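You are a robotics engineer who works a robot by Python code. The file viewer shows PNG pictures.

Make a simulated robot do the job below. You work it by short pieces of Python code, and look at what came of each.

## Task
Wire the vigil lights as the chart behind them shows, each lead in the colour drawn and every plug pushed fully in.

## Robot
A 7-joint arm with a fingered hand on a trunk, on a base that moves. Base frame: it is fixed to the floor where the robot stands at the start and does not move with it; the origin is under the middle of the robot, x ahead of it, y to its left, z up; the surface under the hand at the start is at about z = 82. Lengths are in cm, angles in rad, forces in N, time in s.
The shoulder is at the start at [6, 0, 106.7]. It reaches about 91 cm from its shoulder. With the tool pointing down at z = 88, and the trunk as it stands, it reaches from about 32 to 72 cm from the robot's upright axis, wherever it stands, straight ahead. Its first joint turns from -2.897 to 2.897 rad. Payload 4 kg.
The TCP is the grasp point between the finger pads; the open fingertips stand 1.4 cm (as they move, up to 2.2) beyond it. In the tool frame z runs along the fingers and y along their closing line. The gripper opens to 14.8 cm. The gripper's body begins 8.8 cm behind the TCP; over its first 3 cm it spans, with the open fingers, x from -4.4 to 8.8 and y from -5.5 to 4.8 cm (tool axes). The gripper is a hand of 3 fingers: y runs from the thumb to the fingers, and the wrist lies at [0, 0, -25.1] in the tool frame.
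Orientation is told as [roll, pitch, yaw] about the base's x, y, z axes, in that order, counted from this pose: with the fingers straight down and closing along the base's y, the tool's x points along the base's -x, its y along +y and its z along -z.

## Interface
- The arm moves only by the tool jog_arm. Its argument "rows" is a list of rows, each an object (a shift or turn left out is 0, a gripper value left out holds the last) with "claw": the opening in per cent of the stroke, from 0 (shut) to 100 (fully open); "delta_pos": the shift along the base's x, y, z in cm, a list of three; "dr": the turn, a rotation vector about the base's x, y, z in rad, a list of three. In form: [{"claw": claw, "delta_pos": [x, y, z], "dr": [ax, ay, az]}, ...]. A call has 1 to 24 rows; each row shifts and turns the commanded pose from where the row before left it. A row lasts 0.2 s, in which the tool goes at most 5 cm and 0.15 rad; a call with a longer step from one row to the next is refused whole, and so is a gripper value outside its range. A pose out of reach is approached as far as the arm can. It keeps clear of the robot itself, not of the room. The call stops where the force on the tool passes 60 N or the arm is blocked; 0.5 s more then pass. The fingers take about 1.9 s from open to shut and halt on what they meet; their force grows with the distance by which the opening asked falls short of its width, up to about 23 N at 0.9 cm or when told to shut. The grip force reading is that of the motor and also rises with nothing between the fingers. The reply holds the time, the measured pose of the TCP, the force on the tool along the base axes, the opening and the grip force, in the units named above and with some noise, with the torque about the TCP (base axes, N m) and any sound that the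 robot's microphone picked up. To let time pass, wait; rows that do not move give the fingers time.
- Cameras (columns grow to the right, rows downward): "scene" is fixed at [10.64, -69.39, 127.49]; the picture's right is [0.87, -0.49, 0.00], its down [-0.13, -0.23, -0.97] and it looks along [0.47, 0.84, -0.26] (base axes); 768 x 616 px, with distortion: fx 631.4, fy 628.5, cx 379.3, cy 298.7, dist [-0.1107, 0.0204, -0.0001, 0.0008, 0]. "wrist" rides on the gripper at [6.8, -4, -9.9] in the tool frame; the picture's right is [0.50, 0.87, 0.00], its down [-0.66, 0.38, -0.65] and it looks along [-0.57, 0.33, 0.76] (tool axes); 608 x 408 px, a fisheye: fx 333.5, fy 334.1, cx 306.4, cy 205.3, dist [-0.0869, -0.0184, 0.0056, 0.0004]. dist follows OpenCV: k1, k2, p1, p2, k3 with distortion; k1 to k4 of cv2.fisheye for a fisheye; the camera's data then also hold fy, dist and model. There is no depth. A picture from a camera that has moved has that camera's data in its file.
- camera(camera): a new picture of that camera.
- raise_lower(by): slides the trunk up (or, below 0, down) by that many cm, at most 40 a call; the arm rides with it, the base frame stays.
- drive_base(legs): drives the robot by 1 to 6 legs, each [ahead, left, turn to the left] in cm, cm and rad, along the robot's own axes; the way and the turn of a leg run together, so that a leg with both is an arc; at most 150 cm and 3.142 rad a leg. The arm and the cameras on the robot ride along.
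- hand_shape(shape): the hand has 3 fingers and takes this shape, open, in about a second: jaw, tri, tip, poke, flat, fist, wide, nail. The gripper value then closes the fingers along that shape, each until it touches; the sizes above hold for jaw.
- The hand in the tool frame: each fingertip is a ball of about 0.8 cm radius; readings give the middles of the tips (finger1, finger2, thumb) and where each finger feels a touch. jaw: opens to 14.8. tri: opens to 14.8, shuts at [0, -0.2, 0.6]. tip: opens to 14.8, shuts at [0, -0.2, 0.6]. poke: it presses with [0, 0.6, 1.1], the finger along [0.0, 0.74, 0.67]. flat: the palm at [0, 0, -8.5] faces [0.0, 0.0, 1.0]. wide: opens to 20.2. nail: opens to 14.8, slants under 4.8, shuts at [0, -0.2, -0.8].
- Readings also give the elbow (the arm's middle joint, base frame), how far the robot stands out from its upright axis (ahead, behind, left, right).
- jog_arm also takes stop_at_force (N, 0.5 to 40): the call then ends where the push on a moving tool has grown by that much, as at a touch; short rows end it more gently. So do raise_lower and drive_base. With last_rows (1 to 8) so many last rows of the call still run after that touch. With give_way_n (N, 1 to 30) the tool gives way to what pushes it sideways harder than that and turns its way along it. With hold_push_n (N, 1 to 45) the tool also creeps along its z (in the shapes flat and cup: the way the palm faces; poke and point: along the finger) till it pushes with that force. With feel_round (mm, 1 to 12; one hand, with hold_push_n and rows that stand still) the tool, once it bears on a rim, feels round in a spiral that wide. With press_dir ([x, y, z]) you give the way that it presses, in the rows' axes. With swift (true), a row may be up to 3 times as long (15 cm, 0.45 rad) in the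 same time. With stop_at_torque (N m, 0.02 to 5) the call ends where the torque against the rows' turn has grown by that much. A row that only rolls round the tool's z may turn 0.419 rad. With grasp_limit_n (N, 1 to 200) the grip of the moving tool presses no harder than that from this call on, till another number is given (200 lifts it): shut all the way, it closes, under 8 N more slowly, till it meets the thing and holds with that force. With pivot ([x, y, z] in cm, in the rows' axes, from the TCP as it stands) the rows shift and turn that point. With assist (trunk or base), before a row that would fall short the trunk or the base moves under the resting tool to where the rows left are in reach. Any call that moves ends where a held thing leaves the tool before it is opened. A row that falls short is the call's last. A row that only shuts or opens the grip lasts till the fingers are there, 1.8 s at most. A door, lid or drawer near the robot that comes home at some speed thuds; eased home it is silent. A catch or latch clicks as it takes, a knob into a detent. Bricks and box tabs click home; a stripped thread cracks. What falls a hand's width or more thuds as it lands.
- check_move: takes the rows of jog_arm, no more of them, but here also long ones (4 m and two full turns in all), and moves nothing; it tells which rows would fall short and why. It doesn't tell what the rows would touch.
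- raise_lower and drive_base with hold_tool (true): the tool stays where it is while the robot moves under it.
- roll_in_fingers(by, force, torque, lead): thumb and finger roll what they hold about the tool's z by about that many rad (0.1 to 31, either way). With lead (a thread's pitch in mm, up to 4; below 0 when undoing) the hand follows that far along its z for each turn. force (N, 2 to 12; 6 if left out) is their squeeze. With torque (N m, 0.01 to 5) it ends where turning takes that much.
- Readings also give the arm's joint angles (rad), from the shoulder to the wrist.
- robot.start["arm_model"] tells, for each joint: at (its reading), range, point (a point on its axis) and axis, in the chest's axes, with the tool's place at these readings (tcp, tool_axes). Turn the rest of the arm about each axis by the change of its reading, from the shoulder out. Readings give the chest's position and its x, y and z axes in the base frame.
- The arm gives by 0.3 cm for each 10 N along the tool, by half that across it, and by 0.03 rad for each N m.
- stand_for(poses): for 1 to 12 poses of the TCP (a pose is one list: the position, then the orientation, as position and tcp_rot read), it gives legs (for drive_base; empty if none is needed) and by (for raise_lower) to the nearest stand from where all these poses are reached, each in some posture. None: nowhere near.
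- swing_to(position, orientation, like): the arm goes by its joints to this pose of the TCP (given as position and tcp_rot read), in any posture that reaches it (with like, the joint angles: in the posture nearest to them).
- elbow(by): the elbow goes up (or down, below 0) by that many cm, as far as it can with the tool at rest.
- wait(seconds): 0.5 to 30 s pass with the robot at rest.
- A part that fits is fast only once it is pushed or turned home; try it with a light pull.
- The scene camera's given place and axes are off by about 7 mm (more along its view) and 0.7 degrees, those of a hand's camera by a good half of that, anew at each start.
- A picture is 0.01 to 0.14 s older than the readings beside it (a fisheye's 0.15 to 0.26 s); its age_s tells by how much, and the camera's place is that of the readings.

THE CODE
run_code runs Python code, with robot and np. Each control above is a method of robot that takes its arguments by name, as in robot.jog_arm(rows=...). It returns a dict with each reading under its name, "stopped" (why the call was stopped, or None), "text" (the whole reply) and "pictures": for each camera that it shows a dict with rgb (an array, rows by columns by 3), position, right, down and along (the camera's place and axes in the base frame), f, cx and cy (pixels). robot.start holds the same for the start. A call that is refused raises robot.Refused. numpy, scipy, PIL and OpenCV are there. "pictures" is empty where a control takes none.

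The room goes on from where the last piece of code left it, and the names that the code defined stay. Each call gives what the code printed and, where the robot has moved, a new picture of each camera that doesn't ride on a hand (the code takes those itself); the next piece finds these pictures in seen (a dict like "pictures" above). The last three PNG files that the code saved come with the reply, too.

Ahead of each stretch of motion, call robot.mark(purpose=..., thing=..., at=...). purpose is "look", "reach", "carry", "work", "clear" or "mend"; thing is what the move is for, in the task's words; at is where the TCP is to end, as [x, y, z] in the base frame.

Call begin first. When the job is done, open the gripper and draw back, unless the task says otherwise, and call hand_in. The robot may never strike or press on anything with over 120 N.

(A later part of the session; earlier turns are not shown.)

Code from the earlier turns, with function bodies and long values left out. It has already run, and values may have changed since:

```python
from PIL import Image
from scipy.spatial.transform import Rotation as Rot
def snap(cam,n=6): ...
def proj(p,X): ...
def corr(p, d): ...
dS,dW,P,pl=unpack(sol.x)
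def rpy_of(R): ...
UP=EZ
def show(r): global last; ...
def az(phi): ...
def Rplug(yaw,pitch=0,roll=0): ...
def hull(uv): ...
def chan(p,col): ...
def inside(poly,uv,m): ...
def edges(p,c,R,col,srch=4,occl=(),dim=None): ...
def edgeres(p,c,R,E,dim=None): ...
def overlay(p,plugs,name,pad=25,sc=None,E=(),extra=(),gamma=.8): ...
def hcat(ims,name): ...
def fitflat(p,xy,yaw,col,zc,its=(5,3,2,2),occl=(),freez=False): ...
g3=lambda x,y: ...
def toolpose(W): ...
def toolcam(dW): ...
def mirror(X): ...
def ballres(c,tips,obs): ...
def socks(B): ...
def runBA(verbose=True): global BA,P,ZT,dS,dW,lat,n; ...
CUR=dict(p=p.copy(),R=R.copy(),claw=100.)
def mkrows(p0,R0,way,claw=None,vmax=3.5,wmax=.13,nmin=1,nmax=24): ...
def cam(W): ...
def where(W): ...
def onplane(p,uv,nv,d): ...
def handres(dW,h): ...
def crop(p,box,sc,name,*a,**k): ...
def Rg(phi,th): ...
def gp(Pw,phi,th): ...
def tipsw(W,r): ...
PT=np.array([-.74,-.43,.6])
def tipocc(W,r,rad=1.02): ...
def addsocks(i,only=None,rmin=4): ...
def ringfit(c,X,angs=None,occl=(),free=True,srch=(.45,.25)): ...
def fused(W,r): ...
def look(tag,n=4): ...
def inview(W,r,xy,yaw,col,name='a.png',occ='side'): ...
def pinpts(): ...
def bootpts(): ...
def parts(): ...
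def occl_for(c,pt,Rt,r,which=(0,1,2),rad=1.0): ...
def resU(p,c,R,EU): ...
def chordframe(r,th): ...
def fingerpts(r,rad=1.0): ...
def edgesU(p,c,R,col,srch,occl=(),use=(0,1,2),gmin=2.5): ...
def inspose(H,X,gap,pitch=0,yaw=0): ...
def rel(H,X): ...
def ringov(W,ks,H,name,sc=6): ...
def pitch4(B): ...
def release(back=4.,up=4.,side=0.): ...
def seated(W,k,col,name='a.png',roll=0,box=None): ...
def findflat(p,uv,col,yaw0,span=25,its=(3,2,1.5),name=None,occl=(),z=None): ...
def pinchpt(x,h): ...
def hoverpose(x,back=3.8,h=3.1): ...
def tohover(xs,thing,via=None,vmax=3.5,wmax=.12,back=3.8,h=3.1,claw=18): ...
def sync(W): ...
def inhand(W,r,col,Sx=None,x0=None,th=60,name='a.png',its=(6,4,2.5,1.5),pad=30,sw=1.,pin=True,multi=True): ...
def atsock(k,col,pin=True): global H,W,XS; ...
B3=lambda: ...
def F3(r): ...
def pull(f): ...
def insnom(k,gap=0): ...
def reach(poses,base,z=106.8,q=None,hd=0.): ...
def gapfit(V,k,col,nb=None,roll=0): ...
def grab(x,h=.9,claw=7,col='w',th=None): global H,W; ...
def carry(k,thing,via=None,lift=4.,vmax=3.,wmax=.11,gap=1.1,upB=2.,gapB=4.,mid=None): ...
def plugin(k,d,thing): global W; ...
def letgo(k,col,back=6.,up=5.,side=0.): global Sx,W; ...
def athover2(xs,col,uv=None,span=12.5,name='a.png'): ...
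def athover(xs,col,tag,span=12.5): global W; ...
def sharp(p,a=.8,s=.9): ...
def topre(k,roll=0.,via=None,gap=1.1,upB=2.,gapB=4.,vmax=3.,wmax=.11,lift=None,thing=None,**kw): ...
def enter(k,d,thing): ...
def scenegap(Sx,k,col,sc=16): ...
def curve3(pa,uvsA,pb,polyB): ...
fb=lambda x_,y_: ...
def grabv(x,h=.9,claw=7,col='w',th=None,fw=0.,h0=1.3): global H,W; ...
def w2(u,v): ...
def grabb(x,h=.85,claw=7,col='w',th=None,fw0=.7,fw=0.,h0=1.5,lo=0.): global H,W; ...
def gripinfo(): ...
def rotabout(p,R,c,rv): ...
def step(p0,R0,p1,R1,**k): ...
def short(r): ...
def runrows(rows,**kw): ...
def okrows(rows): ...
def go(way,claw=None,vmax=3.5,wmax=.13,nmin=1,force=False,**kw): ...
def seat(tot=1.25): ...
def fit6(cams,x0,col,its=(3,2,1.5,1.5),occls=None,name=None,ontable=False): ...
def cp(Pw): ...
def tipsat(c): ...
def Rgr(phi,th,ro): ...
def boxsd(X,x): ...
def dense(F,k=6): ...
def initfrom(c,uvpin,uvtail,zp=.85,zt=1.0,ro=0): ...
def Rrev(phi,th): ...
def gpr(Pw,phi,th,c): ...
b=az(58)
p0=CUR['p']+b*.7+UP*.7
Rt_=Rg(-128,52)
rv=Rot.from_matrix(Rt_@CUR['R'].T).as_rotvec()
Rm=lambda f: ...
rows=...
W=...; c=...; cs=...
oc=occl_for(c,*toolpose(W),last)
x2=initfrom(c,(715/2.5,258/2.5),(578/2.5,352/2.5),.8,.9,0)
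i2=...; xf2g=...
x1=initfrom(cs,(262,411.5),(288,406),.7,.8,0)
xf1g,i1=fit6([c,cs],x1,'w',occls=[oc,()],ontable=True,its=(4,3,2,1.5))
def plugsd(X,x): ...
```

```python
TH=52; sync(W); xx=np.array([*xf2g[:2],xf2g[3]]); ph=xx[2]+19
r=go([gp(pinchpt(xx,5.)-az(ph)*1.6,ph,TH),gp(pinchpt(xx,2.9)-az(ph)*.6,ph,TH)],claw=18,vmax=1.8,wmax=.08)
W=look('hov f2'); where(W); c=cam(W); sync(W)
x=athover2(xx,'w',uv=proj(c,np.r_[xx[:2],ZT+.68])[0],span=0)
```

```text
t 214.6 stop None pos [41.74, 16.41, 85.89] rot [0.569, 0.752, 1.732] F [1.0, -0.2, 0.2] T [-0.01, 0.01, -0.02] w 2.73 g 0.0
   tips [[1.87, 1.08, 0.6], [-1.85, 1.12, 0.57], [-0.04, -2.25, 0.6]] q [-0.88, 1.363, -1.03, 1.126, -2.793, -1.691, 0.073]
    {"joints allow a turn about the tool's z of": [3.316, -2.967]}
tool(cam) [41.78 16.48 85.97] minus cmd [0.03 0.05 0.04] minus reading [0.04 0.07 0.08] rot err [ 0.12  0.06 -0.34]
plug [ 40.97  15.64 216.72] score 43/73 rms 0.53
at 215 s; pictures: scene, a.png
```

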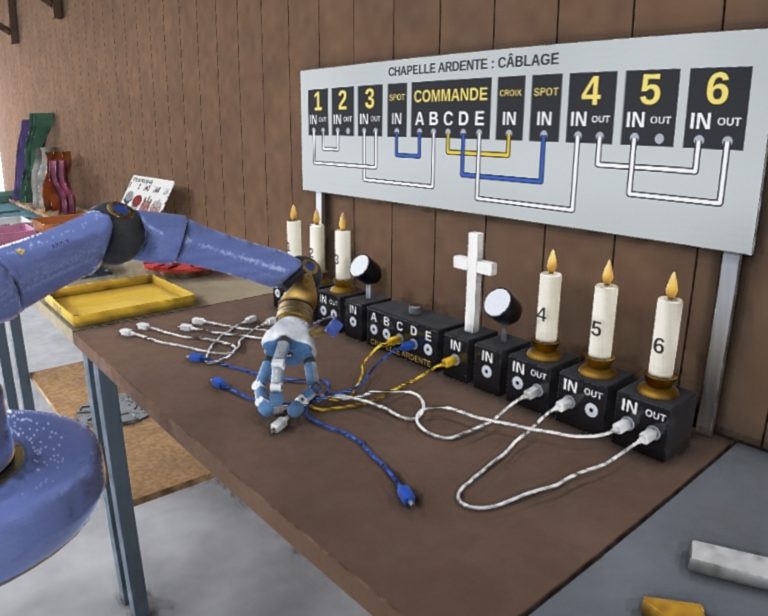

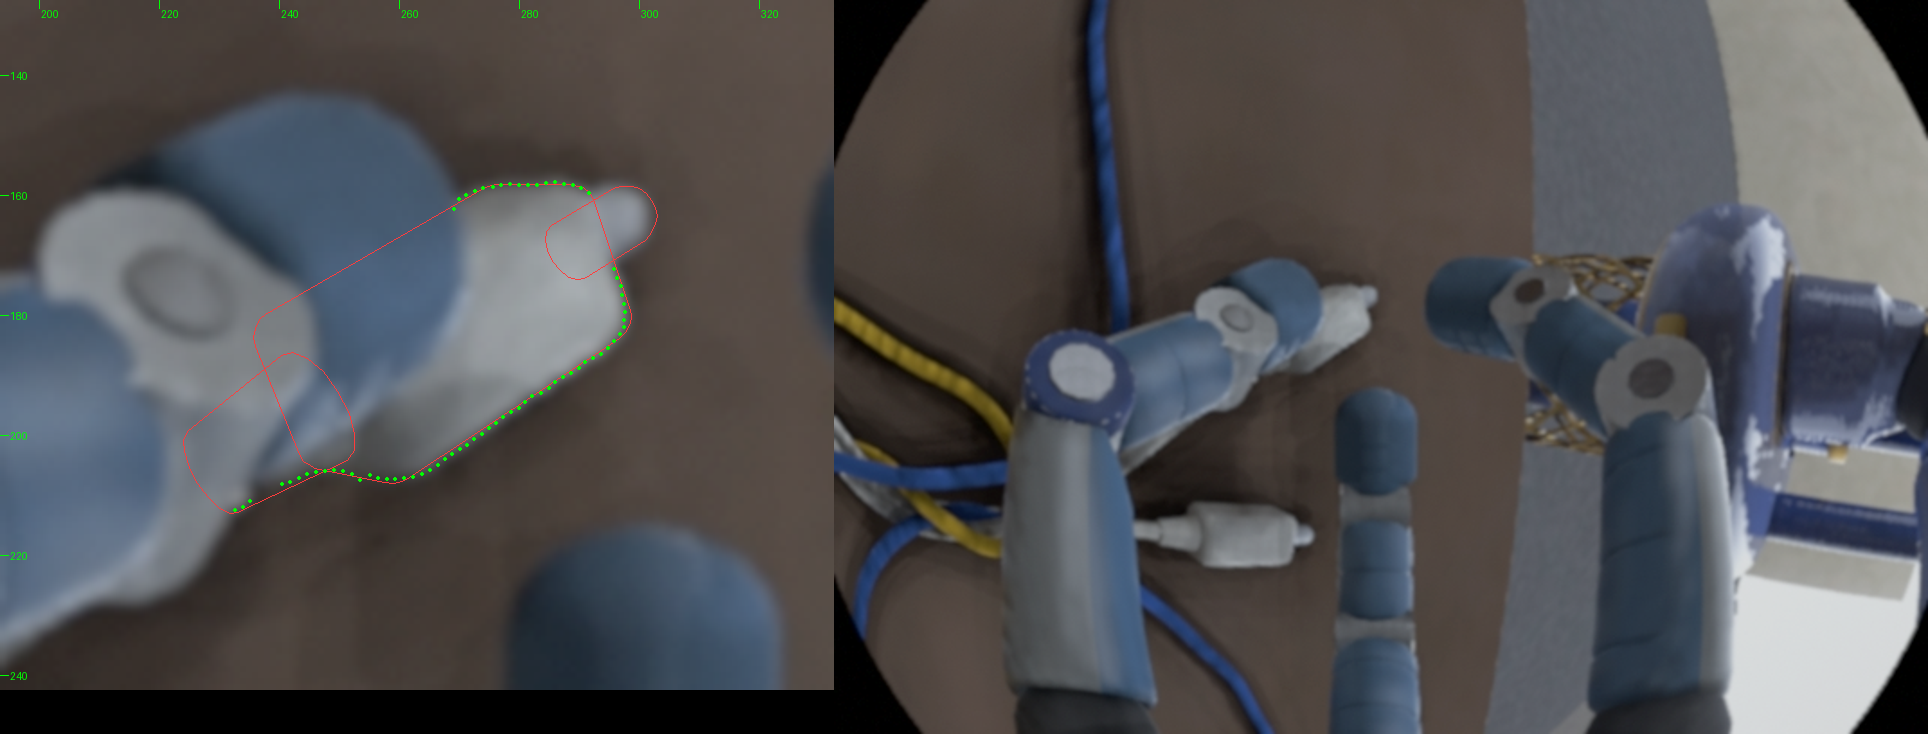

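```python
pp0=pinchpt(x,0); lft=az(x[2]+96); rows=[];p0,R0=CUR['p'],CUR['R']
for s,h,dph,cl in [(0,2.1,19,17.5),(0,1.35,19,17.5),(.05,1.0,19,17.5),(.5,.9,17.5,17.5),(1.0,.86,15.5,17),(1.4,.85,13.5,15.5),(1.55,.85,12.5,14)]:
    p1,R1=gp(pp0+lft*s+UP*h,x[2]+dph,TH); rows.append(step(p0,R0,p1,R1,claw=cl)); p0,R0=p1,R1
rows+=[dict(),dict(claw=4.4),dict(),dict(),dict(),dict()]
if okrows(rows):
    r=runrows(rows); W=look('grip f2',3); where(W); H=inhand(W,last,'w',None,th=TH,pin=True); gripinfo()
```

```text
t 217.4 stop None pos [42.3, 14.82, 83.85] rot [0.571, 0.749, 1.623] F [-0.1, 0.1, 0.2] T [0.05, 0.01, 0.03] w 1.7 g 5.6
   tips [[0.56, 0.45, 0.16], [-1.19, 0.88, 0.42], [-0.02, -1.4, 0.48]] q [-0.81, 1.47, -1.134, 1.035, -2.648, -1.775, 0.072]
    {'mean force': [-0.33, 0.01, 0.56], 'touch': [None, [-0.94, 0.4, 0.49], [-0.33, -0.84, 0.4]], "joints allow a turn about the tool's z of": [3.142, -3.142]}
tool(cam) [42.38 14.7  83.83] minus cmd [-0.07 -0.11 -0.06] minus reading [ 0.08 -0.12 -0.02] rot err [0.06 0.08 0.54]
inhand [ 0.54  0.01 -0.24  1.57 -3.13 -0.2 ] sd [0.06 0.05 0.09 2.18 4.22 3.01] n [[19, 9, 0]] score 19 rms 0.34
plug [42.   14.38  0.8 ] [-128.16    3.25   -3.37]
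   f1 tip in plug [-0.01 -0.12  1.5 ] touch None
   f2 tip in plug [-0.59 -1.27  0.21] touch [-0.52 -0.73  0.18]
   th tip in plug [-0.52  1.29  0.22] touch [-0.6   0.65  0.24]
at 217 s; pictures: scene, a.png
```

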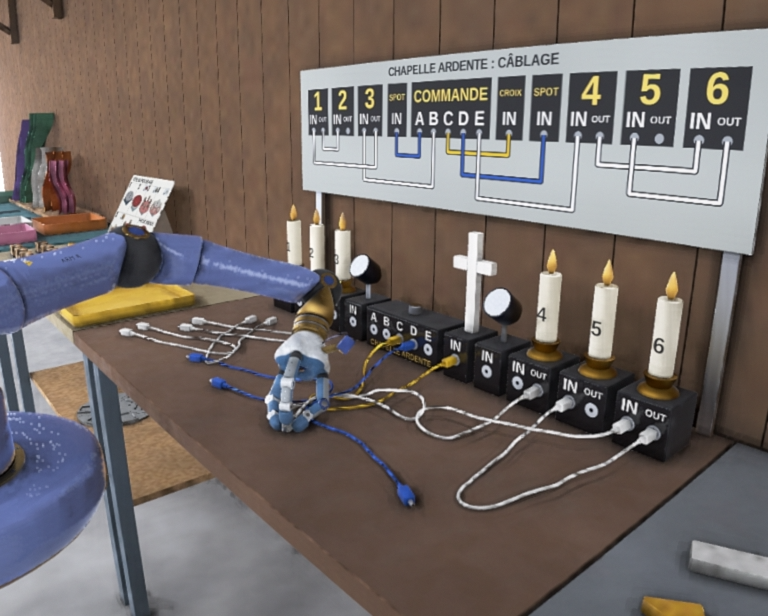

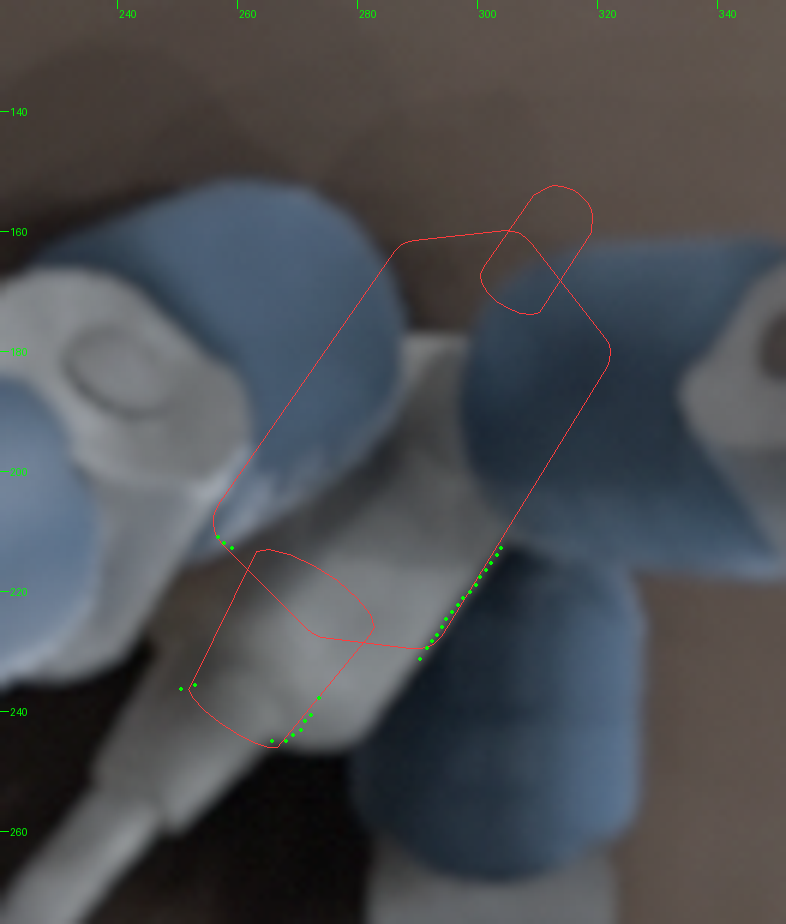

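```python
W=look('grip f2 b',6); c=cam(W); pt,Rt=toolpose(W); Sx=snap('scene',6); cs=corr(Sx,dS)
xg,ii=fit6([c],np.r_[np.array([42.0,14.38])-az(231)[:2]*.95,ZT+.75,231,0,0],'w',occls=[occl_for(c,pt,Rt,last,(0,2),1.03)],its=(6,4,3,2,1.5),name='a.png')
Rp=Rplug(*xg[3:]); print([Rp.T@(pt+Rt@np.array(t)-xg[:3]) for t in last['fingertips']])
for th in (52,49):
  for dph in (0,5):
    xx=[*xg[:2],xg[3]]; p_,R_=gp(pinchpt(xx,.88),xx[2]+dph,th); Fp=fingerpts(dict(fingertips=tipsat(15)),.9); print(th,dph,min(plugsd(dense(Fp[j],10)@R_.T+p_,xf1g).min() for j in (3,4,5)))
Image.fromarray(W['rgb']).resize((1216,816),Image.BICUBIC).save('b.png')
```

```text
fit6 [ 42.52  15.05   0.8  223.97  -4.71   3.  ] score 66/80
[array([0.79, 0.18, 1.56]), array([ 0.42, -1.18,  0.42]), array([0.15, 1.35, 0.12])]
52 0 -0.2434803483046955
52 5 -0.24714738564463812
49 0 -0.1772478307814085
49 5 -0.15701051972856828
at 217 s; pictures: a.png, b.png
```

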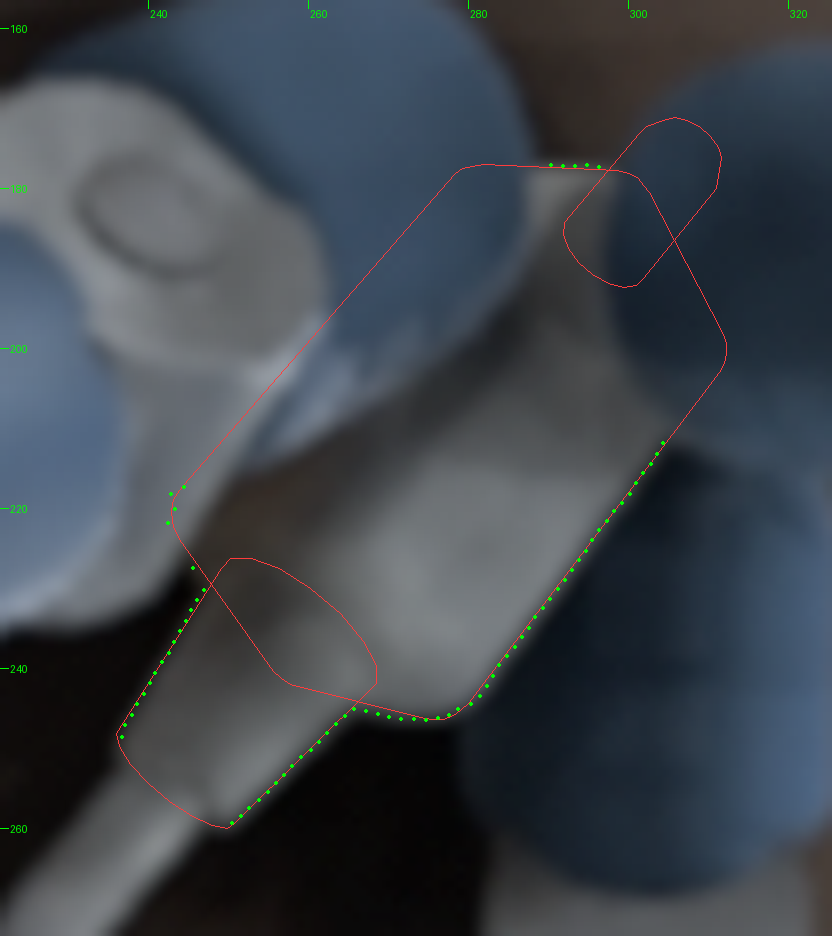

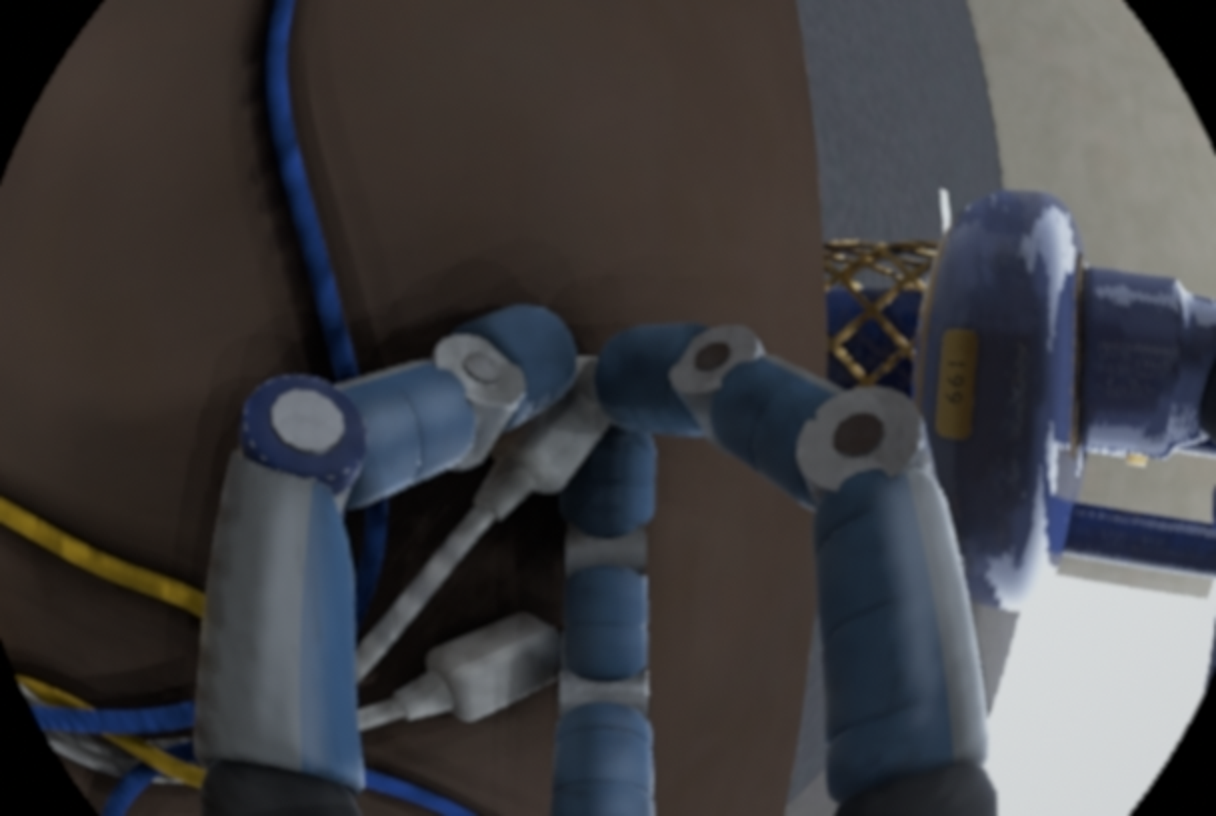

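```python
x1=initfrom(c,(287,311),(198,353),.7,.75,0); print(x1)
xf1h,i1=fit6([c],x1,'w',occls=[occl_for(c,pt,Rt,last,(0,1,2),.9)],ontable=True,its=(6,4,3,2,1.5),name='a.png')
Fp=fingerpts(last,.9); print('now',[plugsd(dense(Fp[j],10)@Rt.T+pt,xf1h).min() for j in (3,4,5)])
xx=[*xg[:2],xg[3]]
for dph in (-10,0,8,16):
  out=[]
  for th,ro in ((52,0),(48,0),(44,0),(40,0),(48,-5),(44,-5)):
    R_=Rgr(xx[2]+dph,th,ro); p_=pinchpt(xx,.9-ro*.03)-R_@PT; Fp=fingerpts(dict(fingertips=tipsat(15)),.9); out.append(min(plugsd(dense(Fp[j],10)@R_.T+p_,xf1h).min() for j in (3,4,5)))
  print(dph,np.round(out,2))
crop(sharp(Sx),(235,365,375,450),11,'b.png',10,gamma=.9)
```

```text
[ 43.52  20.13  82.71 193.47  -0.61   0.  ]
fit6 [ 43.71  20.24   0.78 189.8   -3.59   3.91] score 100/120
now [np.float64(1.1349078950735407), np.float64(-0.10646582706786989), np.float64(0.2722640286998896)]
-10 [-0.56 -0.42 -0.28 -0.21 -0.13  0.  ]
0 [-0.5  -0.41 -0.23 -0.17 -0.16 -0.01]
8 [-0.28 -0.18 -0.09  0.03  0.02  0.12]
16 [-0.04  0.13  0.32  0.44  0.37  0.45]
at 217 s; pictures: a.png, b.png
```

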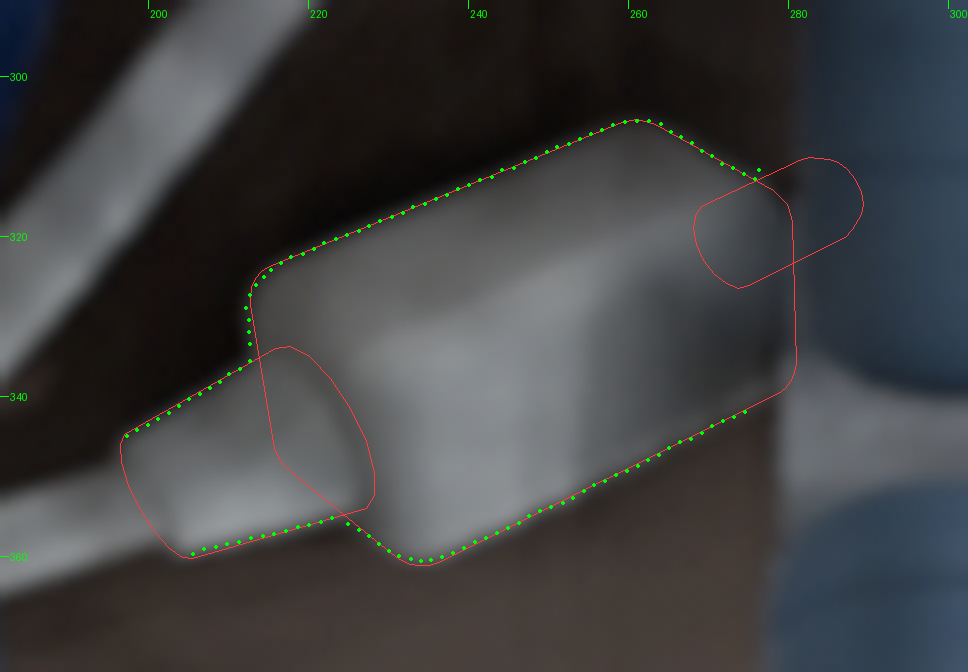

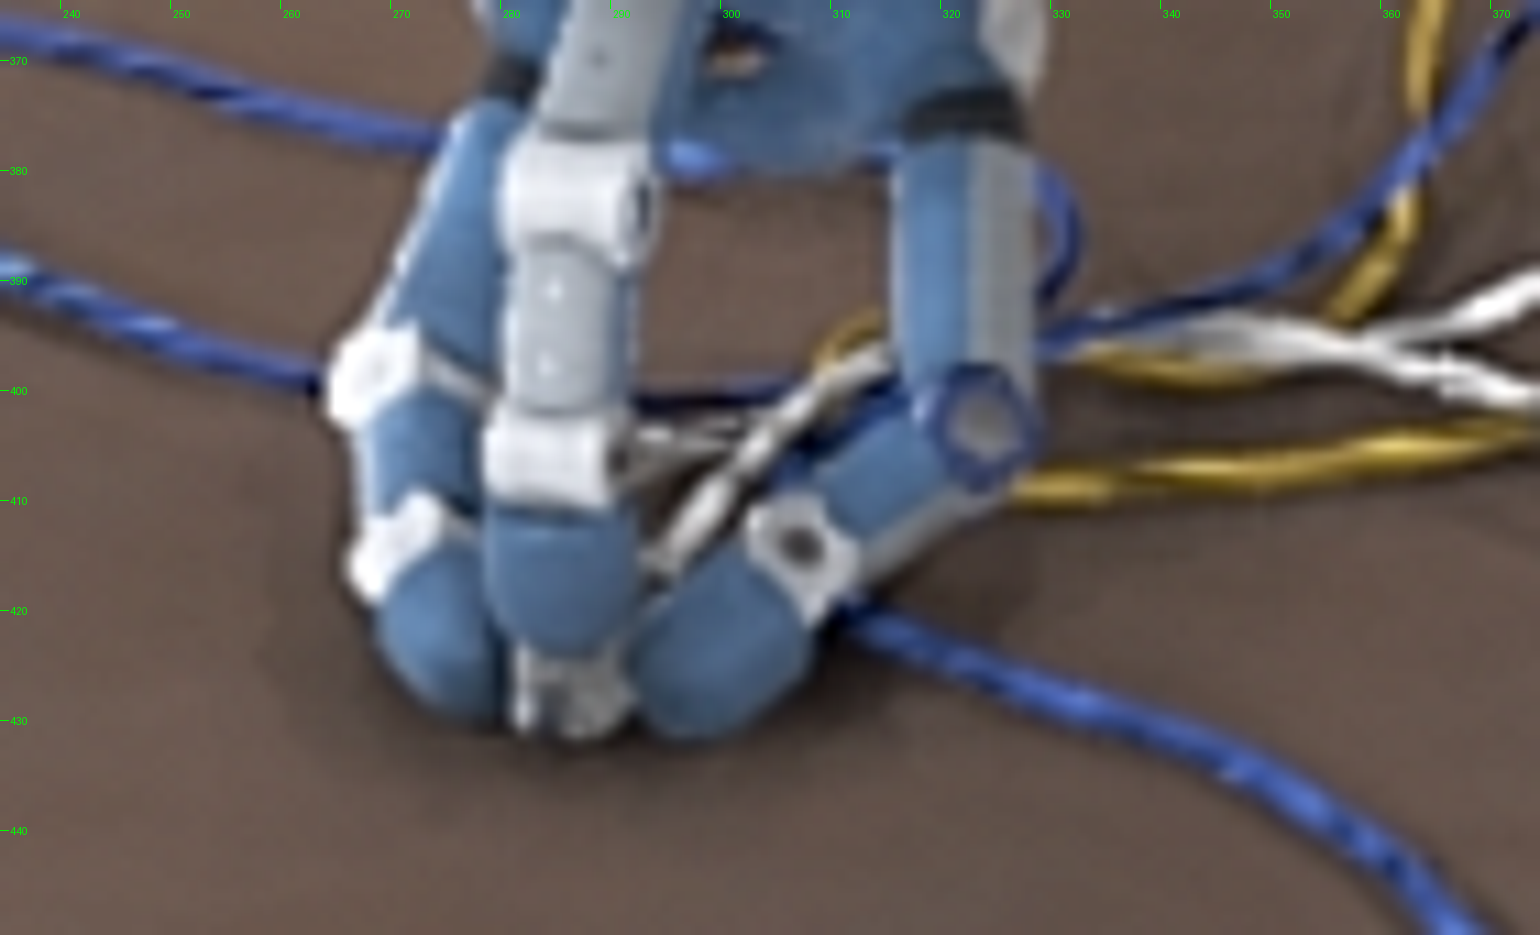

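```python
sync(W); TH=48; robot.mark(purpose='mend',thing='white lead, first plug: shift the grip back',at=(CUR['p']+az(50)*1.).tolist())
m0=CUR['p']+CUR['R']@PT; print(m0-[0,0,ZT]); rows=[];p0,R0=CUR['p'],CUR['R']; b=az(231+180); lft=az(321)
m0=np.r_[m0[:2],ZT]
for s,lf,h,ph,th,cl in [(0,.1,.88,234,50.5,4.4),(0,.25,.9,239,49,4.4),(0,.3,.9,241.5,48,4.4),(0,.3,.92,241.5,48,16),(0,.3,.92,241.5,48,16),(.4,.28,.92,241.5,48,16),(.85,.22,.9,241.5,48,16),(1.0,.2,.88,241.5,48,16)]:
    p1,R1=gp(m0+b*s+lft*lf+UP*h,ph,th); rows.append(step(p0,R0,p1,R1,claw=cl)); p0,R0=p1,R1
if okrows(rows):
    r=runrows(rows); W=look('shift f2',3); c=cam(W); pt,Rt=where(W)
    xg2,ii=fit6([c],np.r_[xg[:2]+lft[:2]*.2,ZT+.7,231,0,0],'w',occls=[occl_for(c,pt,Rt,last,(0,2),1.03)],its=(8,6,4,3,2,1.5),name='a.png',ontable=True)
    Rp=Rplug(*xg2[3:]); print([Rp.T@(pt+Rt@np.array(t)-xg2[:3]) for t in last['fingertips']])
```

```text
[42.41 14.74  0.79]
t 219.8 stop None pos [43.13, 15.41, 83.9] rot [0.509, 0.708, 1.779] F [-0.4, -0.1, 2.1] T [0.0, -0.03, 0.0] w 2.27 g 0.0
   tips [[0.88, 0.55, 0.15], [-1.32, 0.97, 0.51], [0.0, -1.86, 0.48]] q [-0.955, 1.506, -1.271, 1.185, -2.545, -1.621, -0.129]
    {'touch': [None, None, [-0.6, -1.83, 1.37]], "joints allow a turn about the tool's z of": [3.316, -2.967]}
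tool(cam) [43.14 15.37 83.91] minus cmd [0.01 0.08 0.  ] minus reading [ 0.01 -0.04  0.01] rot err [-0.55 -0.1  -0.31]
fit6 [ 43.15  15.18   1.09 220.07 -17.82  -8.66] score 45/69
[array([ 0.15, -0.14,  1.63]), array([ 0.35, -1.56, -0.13]), array([-0.84,  1.32, -0.26])]
at 220 s; pictures: scene, a.png
```

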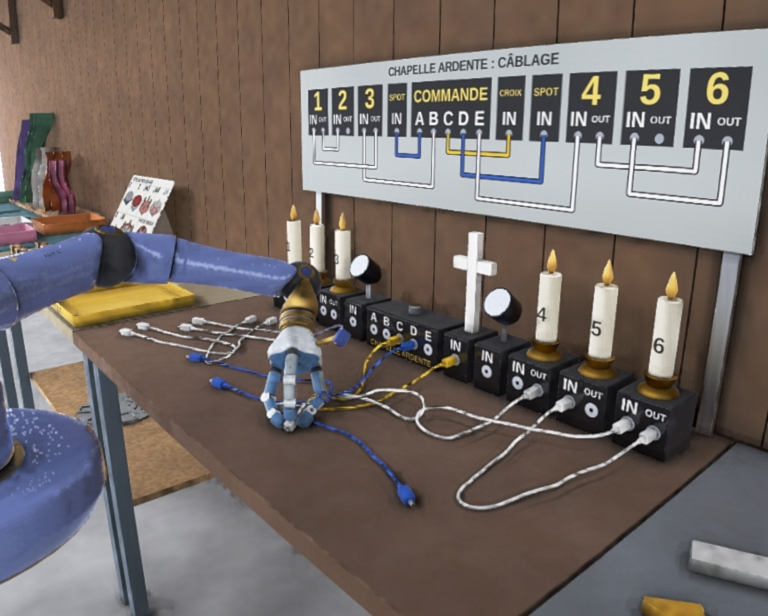

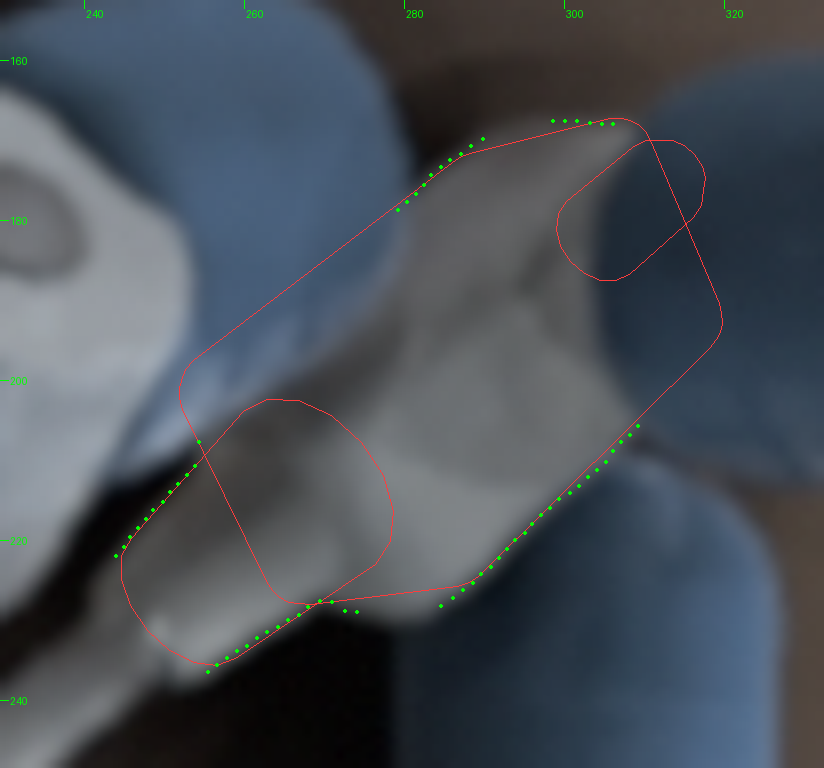

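```python
W=look('shift f2 b',8); c=cam(W); pt,Rt=toolpose(W); Sx=snap('scene',8); cs=corr(Sx,dS)
ims=[]
for ro in (-20,0,20):
  for back in (.2,.6):
    xg2,ii=fit6([c],np.r_[xg[:2]+lft[:2]*.2+b[:2]*back,ZT+.75,226,0,ro],'w',occls=[occl_for(c,pt,Rt,last,(0,2),1.03)],its=(4,3,2,1.5),ontable=True); ims+=[ii[0].resize((450,420))]
hcat(ims[::2]+ims[1:2],'a.png'); crop(W,(180,120,380,340),5,'b.png',20,gamma=.7); crop(sharp(Sx),(255,395,325,445),20,'c.png',10,gamma=.8)
```

```text
fit6 [ 43.01  15.18   0.92 224.22 -10.02  -4.08] score 54/82
fit6 [ 43.    15.19   1.   221.89 -10.93 -14.89] score 43/61
fit6 [ 42.89  15.17   0.8  226.18  -5.5    1.69] score 70/86
fit6 [ 42.91  15.25   0.73 229.53   1.07   3.29] score 44/72
fit6 [ 42.81  15.17   0.71 228.79  -0.     6.41] score 60/88
fit6 [ 42.91  15.25   0.72 228.86   0.19   4.52] score 46/74
at 220 s; pictures: a.png, b.png, c.png
```

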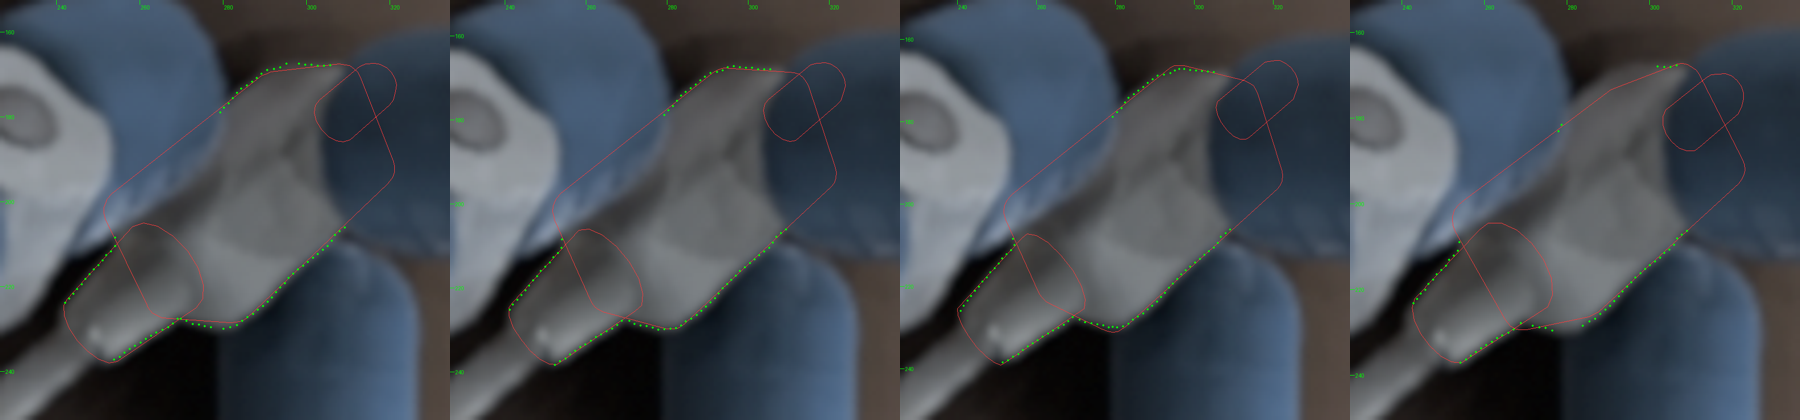

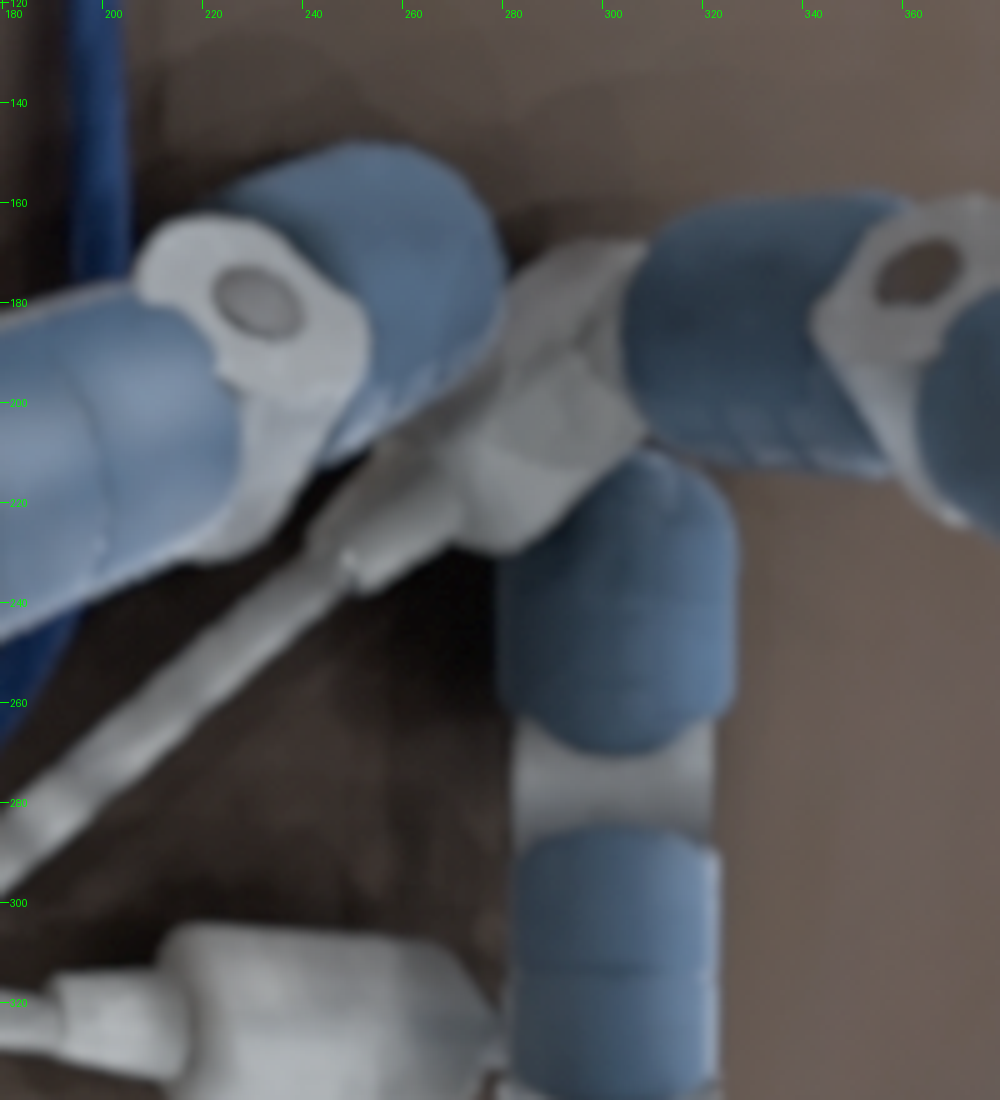

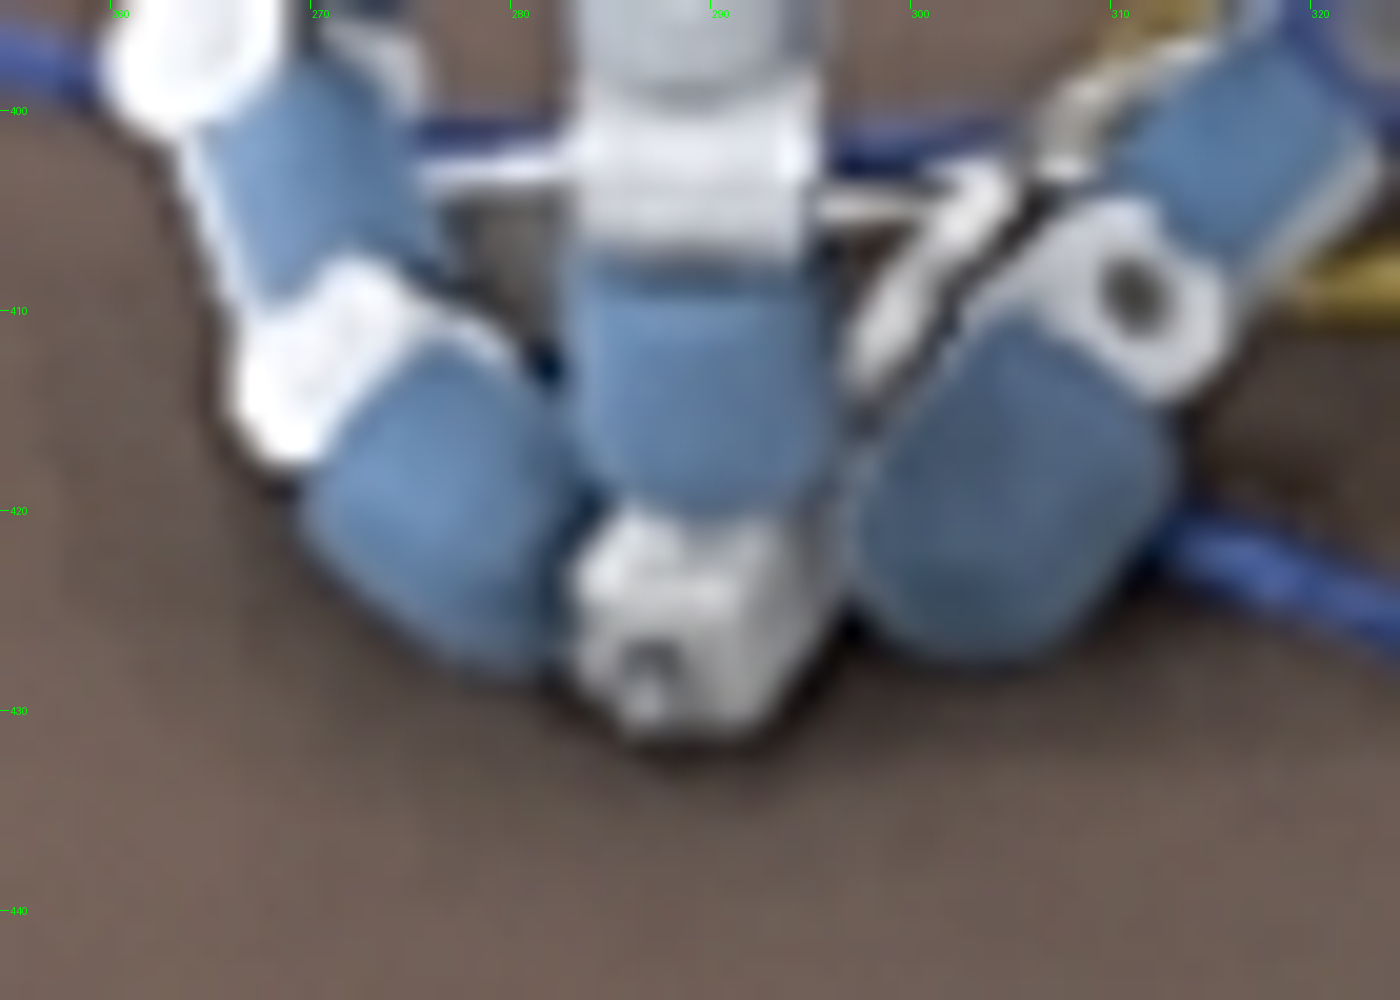

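```python
xg2=np.array([42.89,15.17,226.5]); sync(W); rows=[];p0,R0=CUR['p'],CUR['R']
print('mid now',(CUR['p']+CUR['R']@PT-np.r_[xg2[:2],ZT])@np.c_[az(226.5),az(316.5),UP])
for bk,h,ph,cl in [(.35,1.15,241,18.2),(.35,1.15,240,18.2),(.6,1.1,239,18.2),(.72,1.0,238,17),(.72,.92,238,14.5)]:
    p1,R1=gp(np.r_[xg2[:2],ZT+h]-az(226.5)*bk,ph,48); rows.append(step(p0,R0,p1,R1,claw=cl)); p0,R0=p1,R1
rows+=[dict(claw=4.4),dict(),dict(),dict(),dict()]
r=runrows(rows); W=look('grip f2 c',3); where(W); H=inhand(W,last,'w',None,th=TH,pin=True,x0=[.6,0,-.3,-3,0,0]); gripinfo()
```

```text
mid now [-0.44  0.03  0.88]
t 222.4 stop None pos [43.37, 15.63, 84.02] rot [0.502, 0.695, 1.718] F [-0.9, 0.0, 0.2] T [-0.03, -0.03, 0.03] w 1.77 g 9.4
   tips [[0.6, 0.27, 0.11], [-1.2, 0.91, 0.35], [-0.04, -1.41, 0.45]] q [-0.915, 1.504, -1.265, 1.134, -2.527, -1.67, -0.089]
    {'mean force': [0.03, 0.27, 0.27], 'touch': [[0.05, 0.53, 1.03], [-0.81, 0.46, 0.55], [-0.26, -1.05, 0.4]], "joints allow a turn about the tool's z of": [3.316, -2.967]}
tool(cam) [43.32 15.6  83.9 ] minus cmd [ 0.01  0.01 -0.04] minus reading [-0.05 -0.03 -0.12] rot err [ 0.25 -0.07 -0.11]
inhand [ 0.5  -0.07 -0.37 -6.34 -1.29 -0.64] sd [0.04 0.04 0.07 1.6  2.97 2.99] n [[37, 27, 0]] score 51 rms 0.48
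plug [42.98 15.4   0.79] [-127.88    1.13   -4.76]
   f1 tip in plug [0.11 0.14 1.56] touch [ 0.63 -0.24  0.66]
   f2 tip in plug [-0.37 -1.28  0.35] touch [-0.21 -0.68  0.35]
   th tip in plug [-0.66  1.3   0.37] touch [-0.66  0.87  0.36]
at 222 s; pictures: scene, a.png
```

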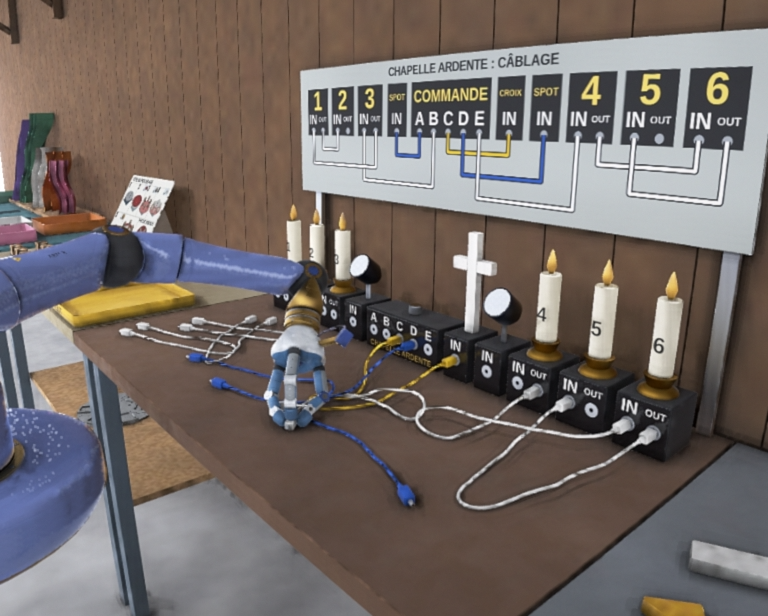

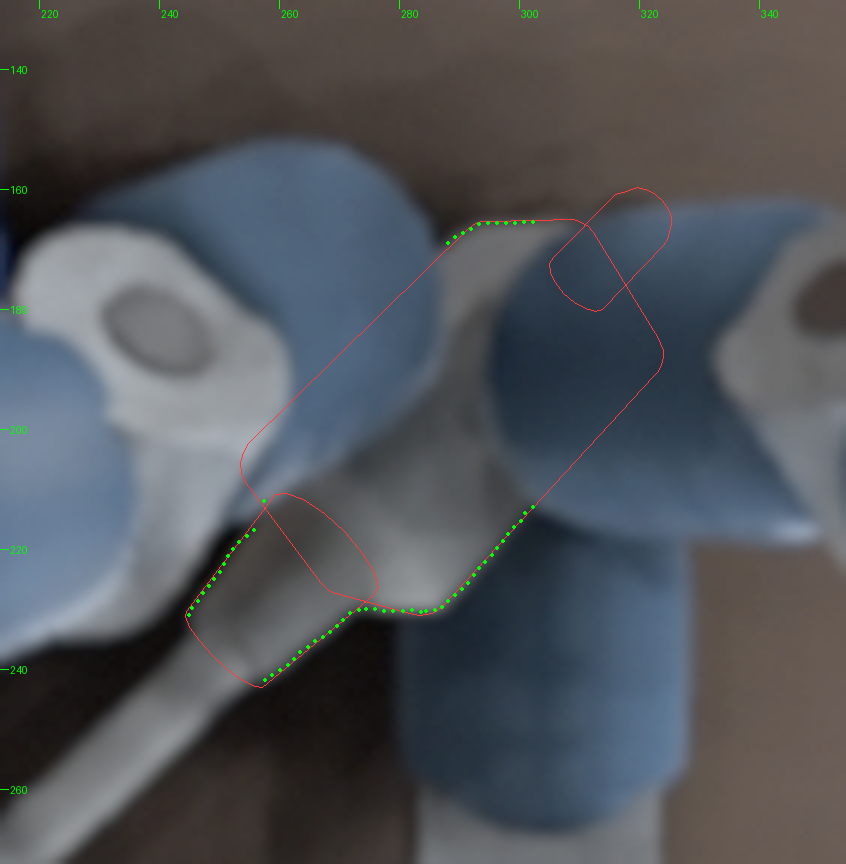

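```python
sync(W)
via=[gp([44.3,14.6,87.5],250,48),gp([48.5,13.5,90],290,48),gp([54.5,15.5,91],333,48),gp([61,20,90.5],364,48)]
r=topre('E',roll=15,via=via,lift=2.2,upB=2.2,gapB=4.5,vmax=2.8,wmax=.12,thing='white lead, first plug to socket E')
if r is not None:
    d=atsock('E','w'); Sx=snap('scene',4); crop(sharp(Sx),(190,320,540,520),5,'b.png',20)
```

```text
t 227.8 stop None pos [68.87, 23.73, 88.88] rot [0.256, 0.87, -2.33] F [-0.9, 0.0, 0.0] T [-0.02, 0.0, 0.01] w 1.6 g 12.2
   tips [[0.25, 0.12, -0.05], [-1.2, 0.67, 0.45], [-0.04, -1.41, 0.45]] q [0.267, 0.97, 0.578, 1.492, -2.876, 0.045, -2.648]
    {'touch': [[-0.36, 0.36, 0.71], [-0.92, 0.36, 0.48], [-0.31, -1.06, 0.34]], "joints allow a turn about the tool's z of": [6.283, -0.349]}
t 228.9 stop None pos [71.56, 24.33, 87.01] rot [0.245, 0.885, -2.33] F [-0.5, 1.0, 0.4] T [-0.04, 0.01, -0.01] w 1.62 g 11.8
   tips [[0.2, 0.08, -0.13], [-1.2, 0.67, 0.45], [-0.04, -1.41, 0.45]] q [0.23, 1.075, 0.569, 1.34, -2.88, -0.005, -2.676]
    {'touch': [[-0.41, 0.31, 0.72], [-0.89, 0.26, 0.47], [-0.3, -1.07, 0.41]], "joints allow a turn about the tool's z of": [6.283, -0.349]}
tool(cam) [71.53 24.41 87.03] minus cmd [ 0.07 -0.02  0.05] minus reading [-0.03  0.08  0.02] rot err [-0.02 -0.13  0.15]
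inhand [ 0.43 -0.06 -0.38 -5.06 -5.71 -1.42] sd [0.04 0.05 0.09 1.36 1.87 3.  ] n [[25, 28, 9]] score 45 rms 0.47
ring off [0.15 0.28] R 1.118 rms 0.011
tip rel (in,left,up) [-1.13  0.05 -0.45] yaw err 2.5 pitch -4.2 roll 12.9
at 229 s; pictures: scene, a.png, b.png
```

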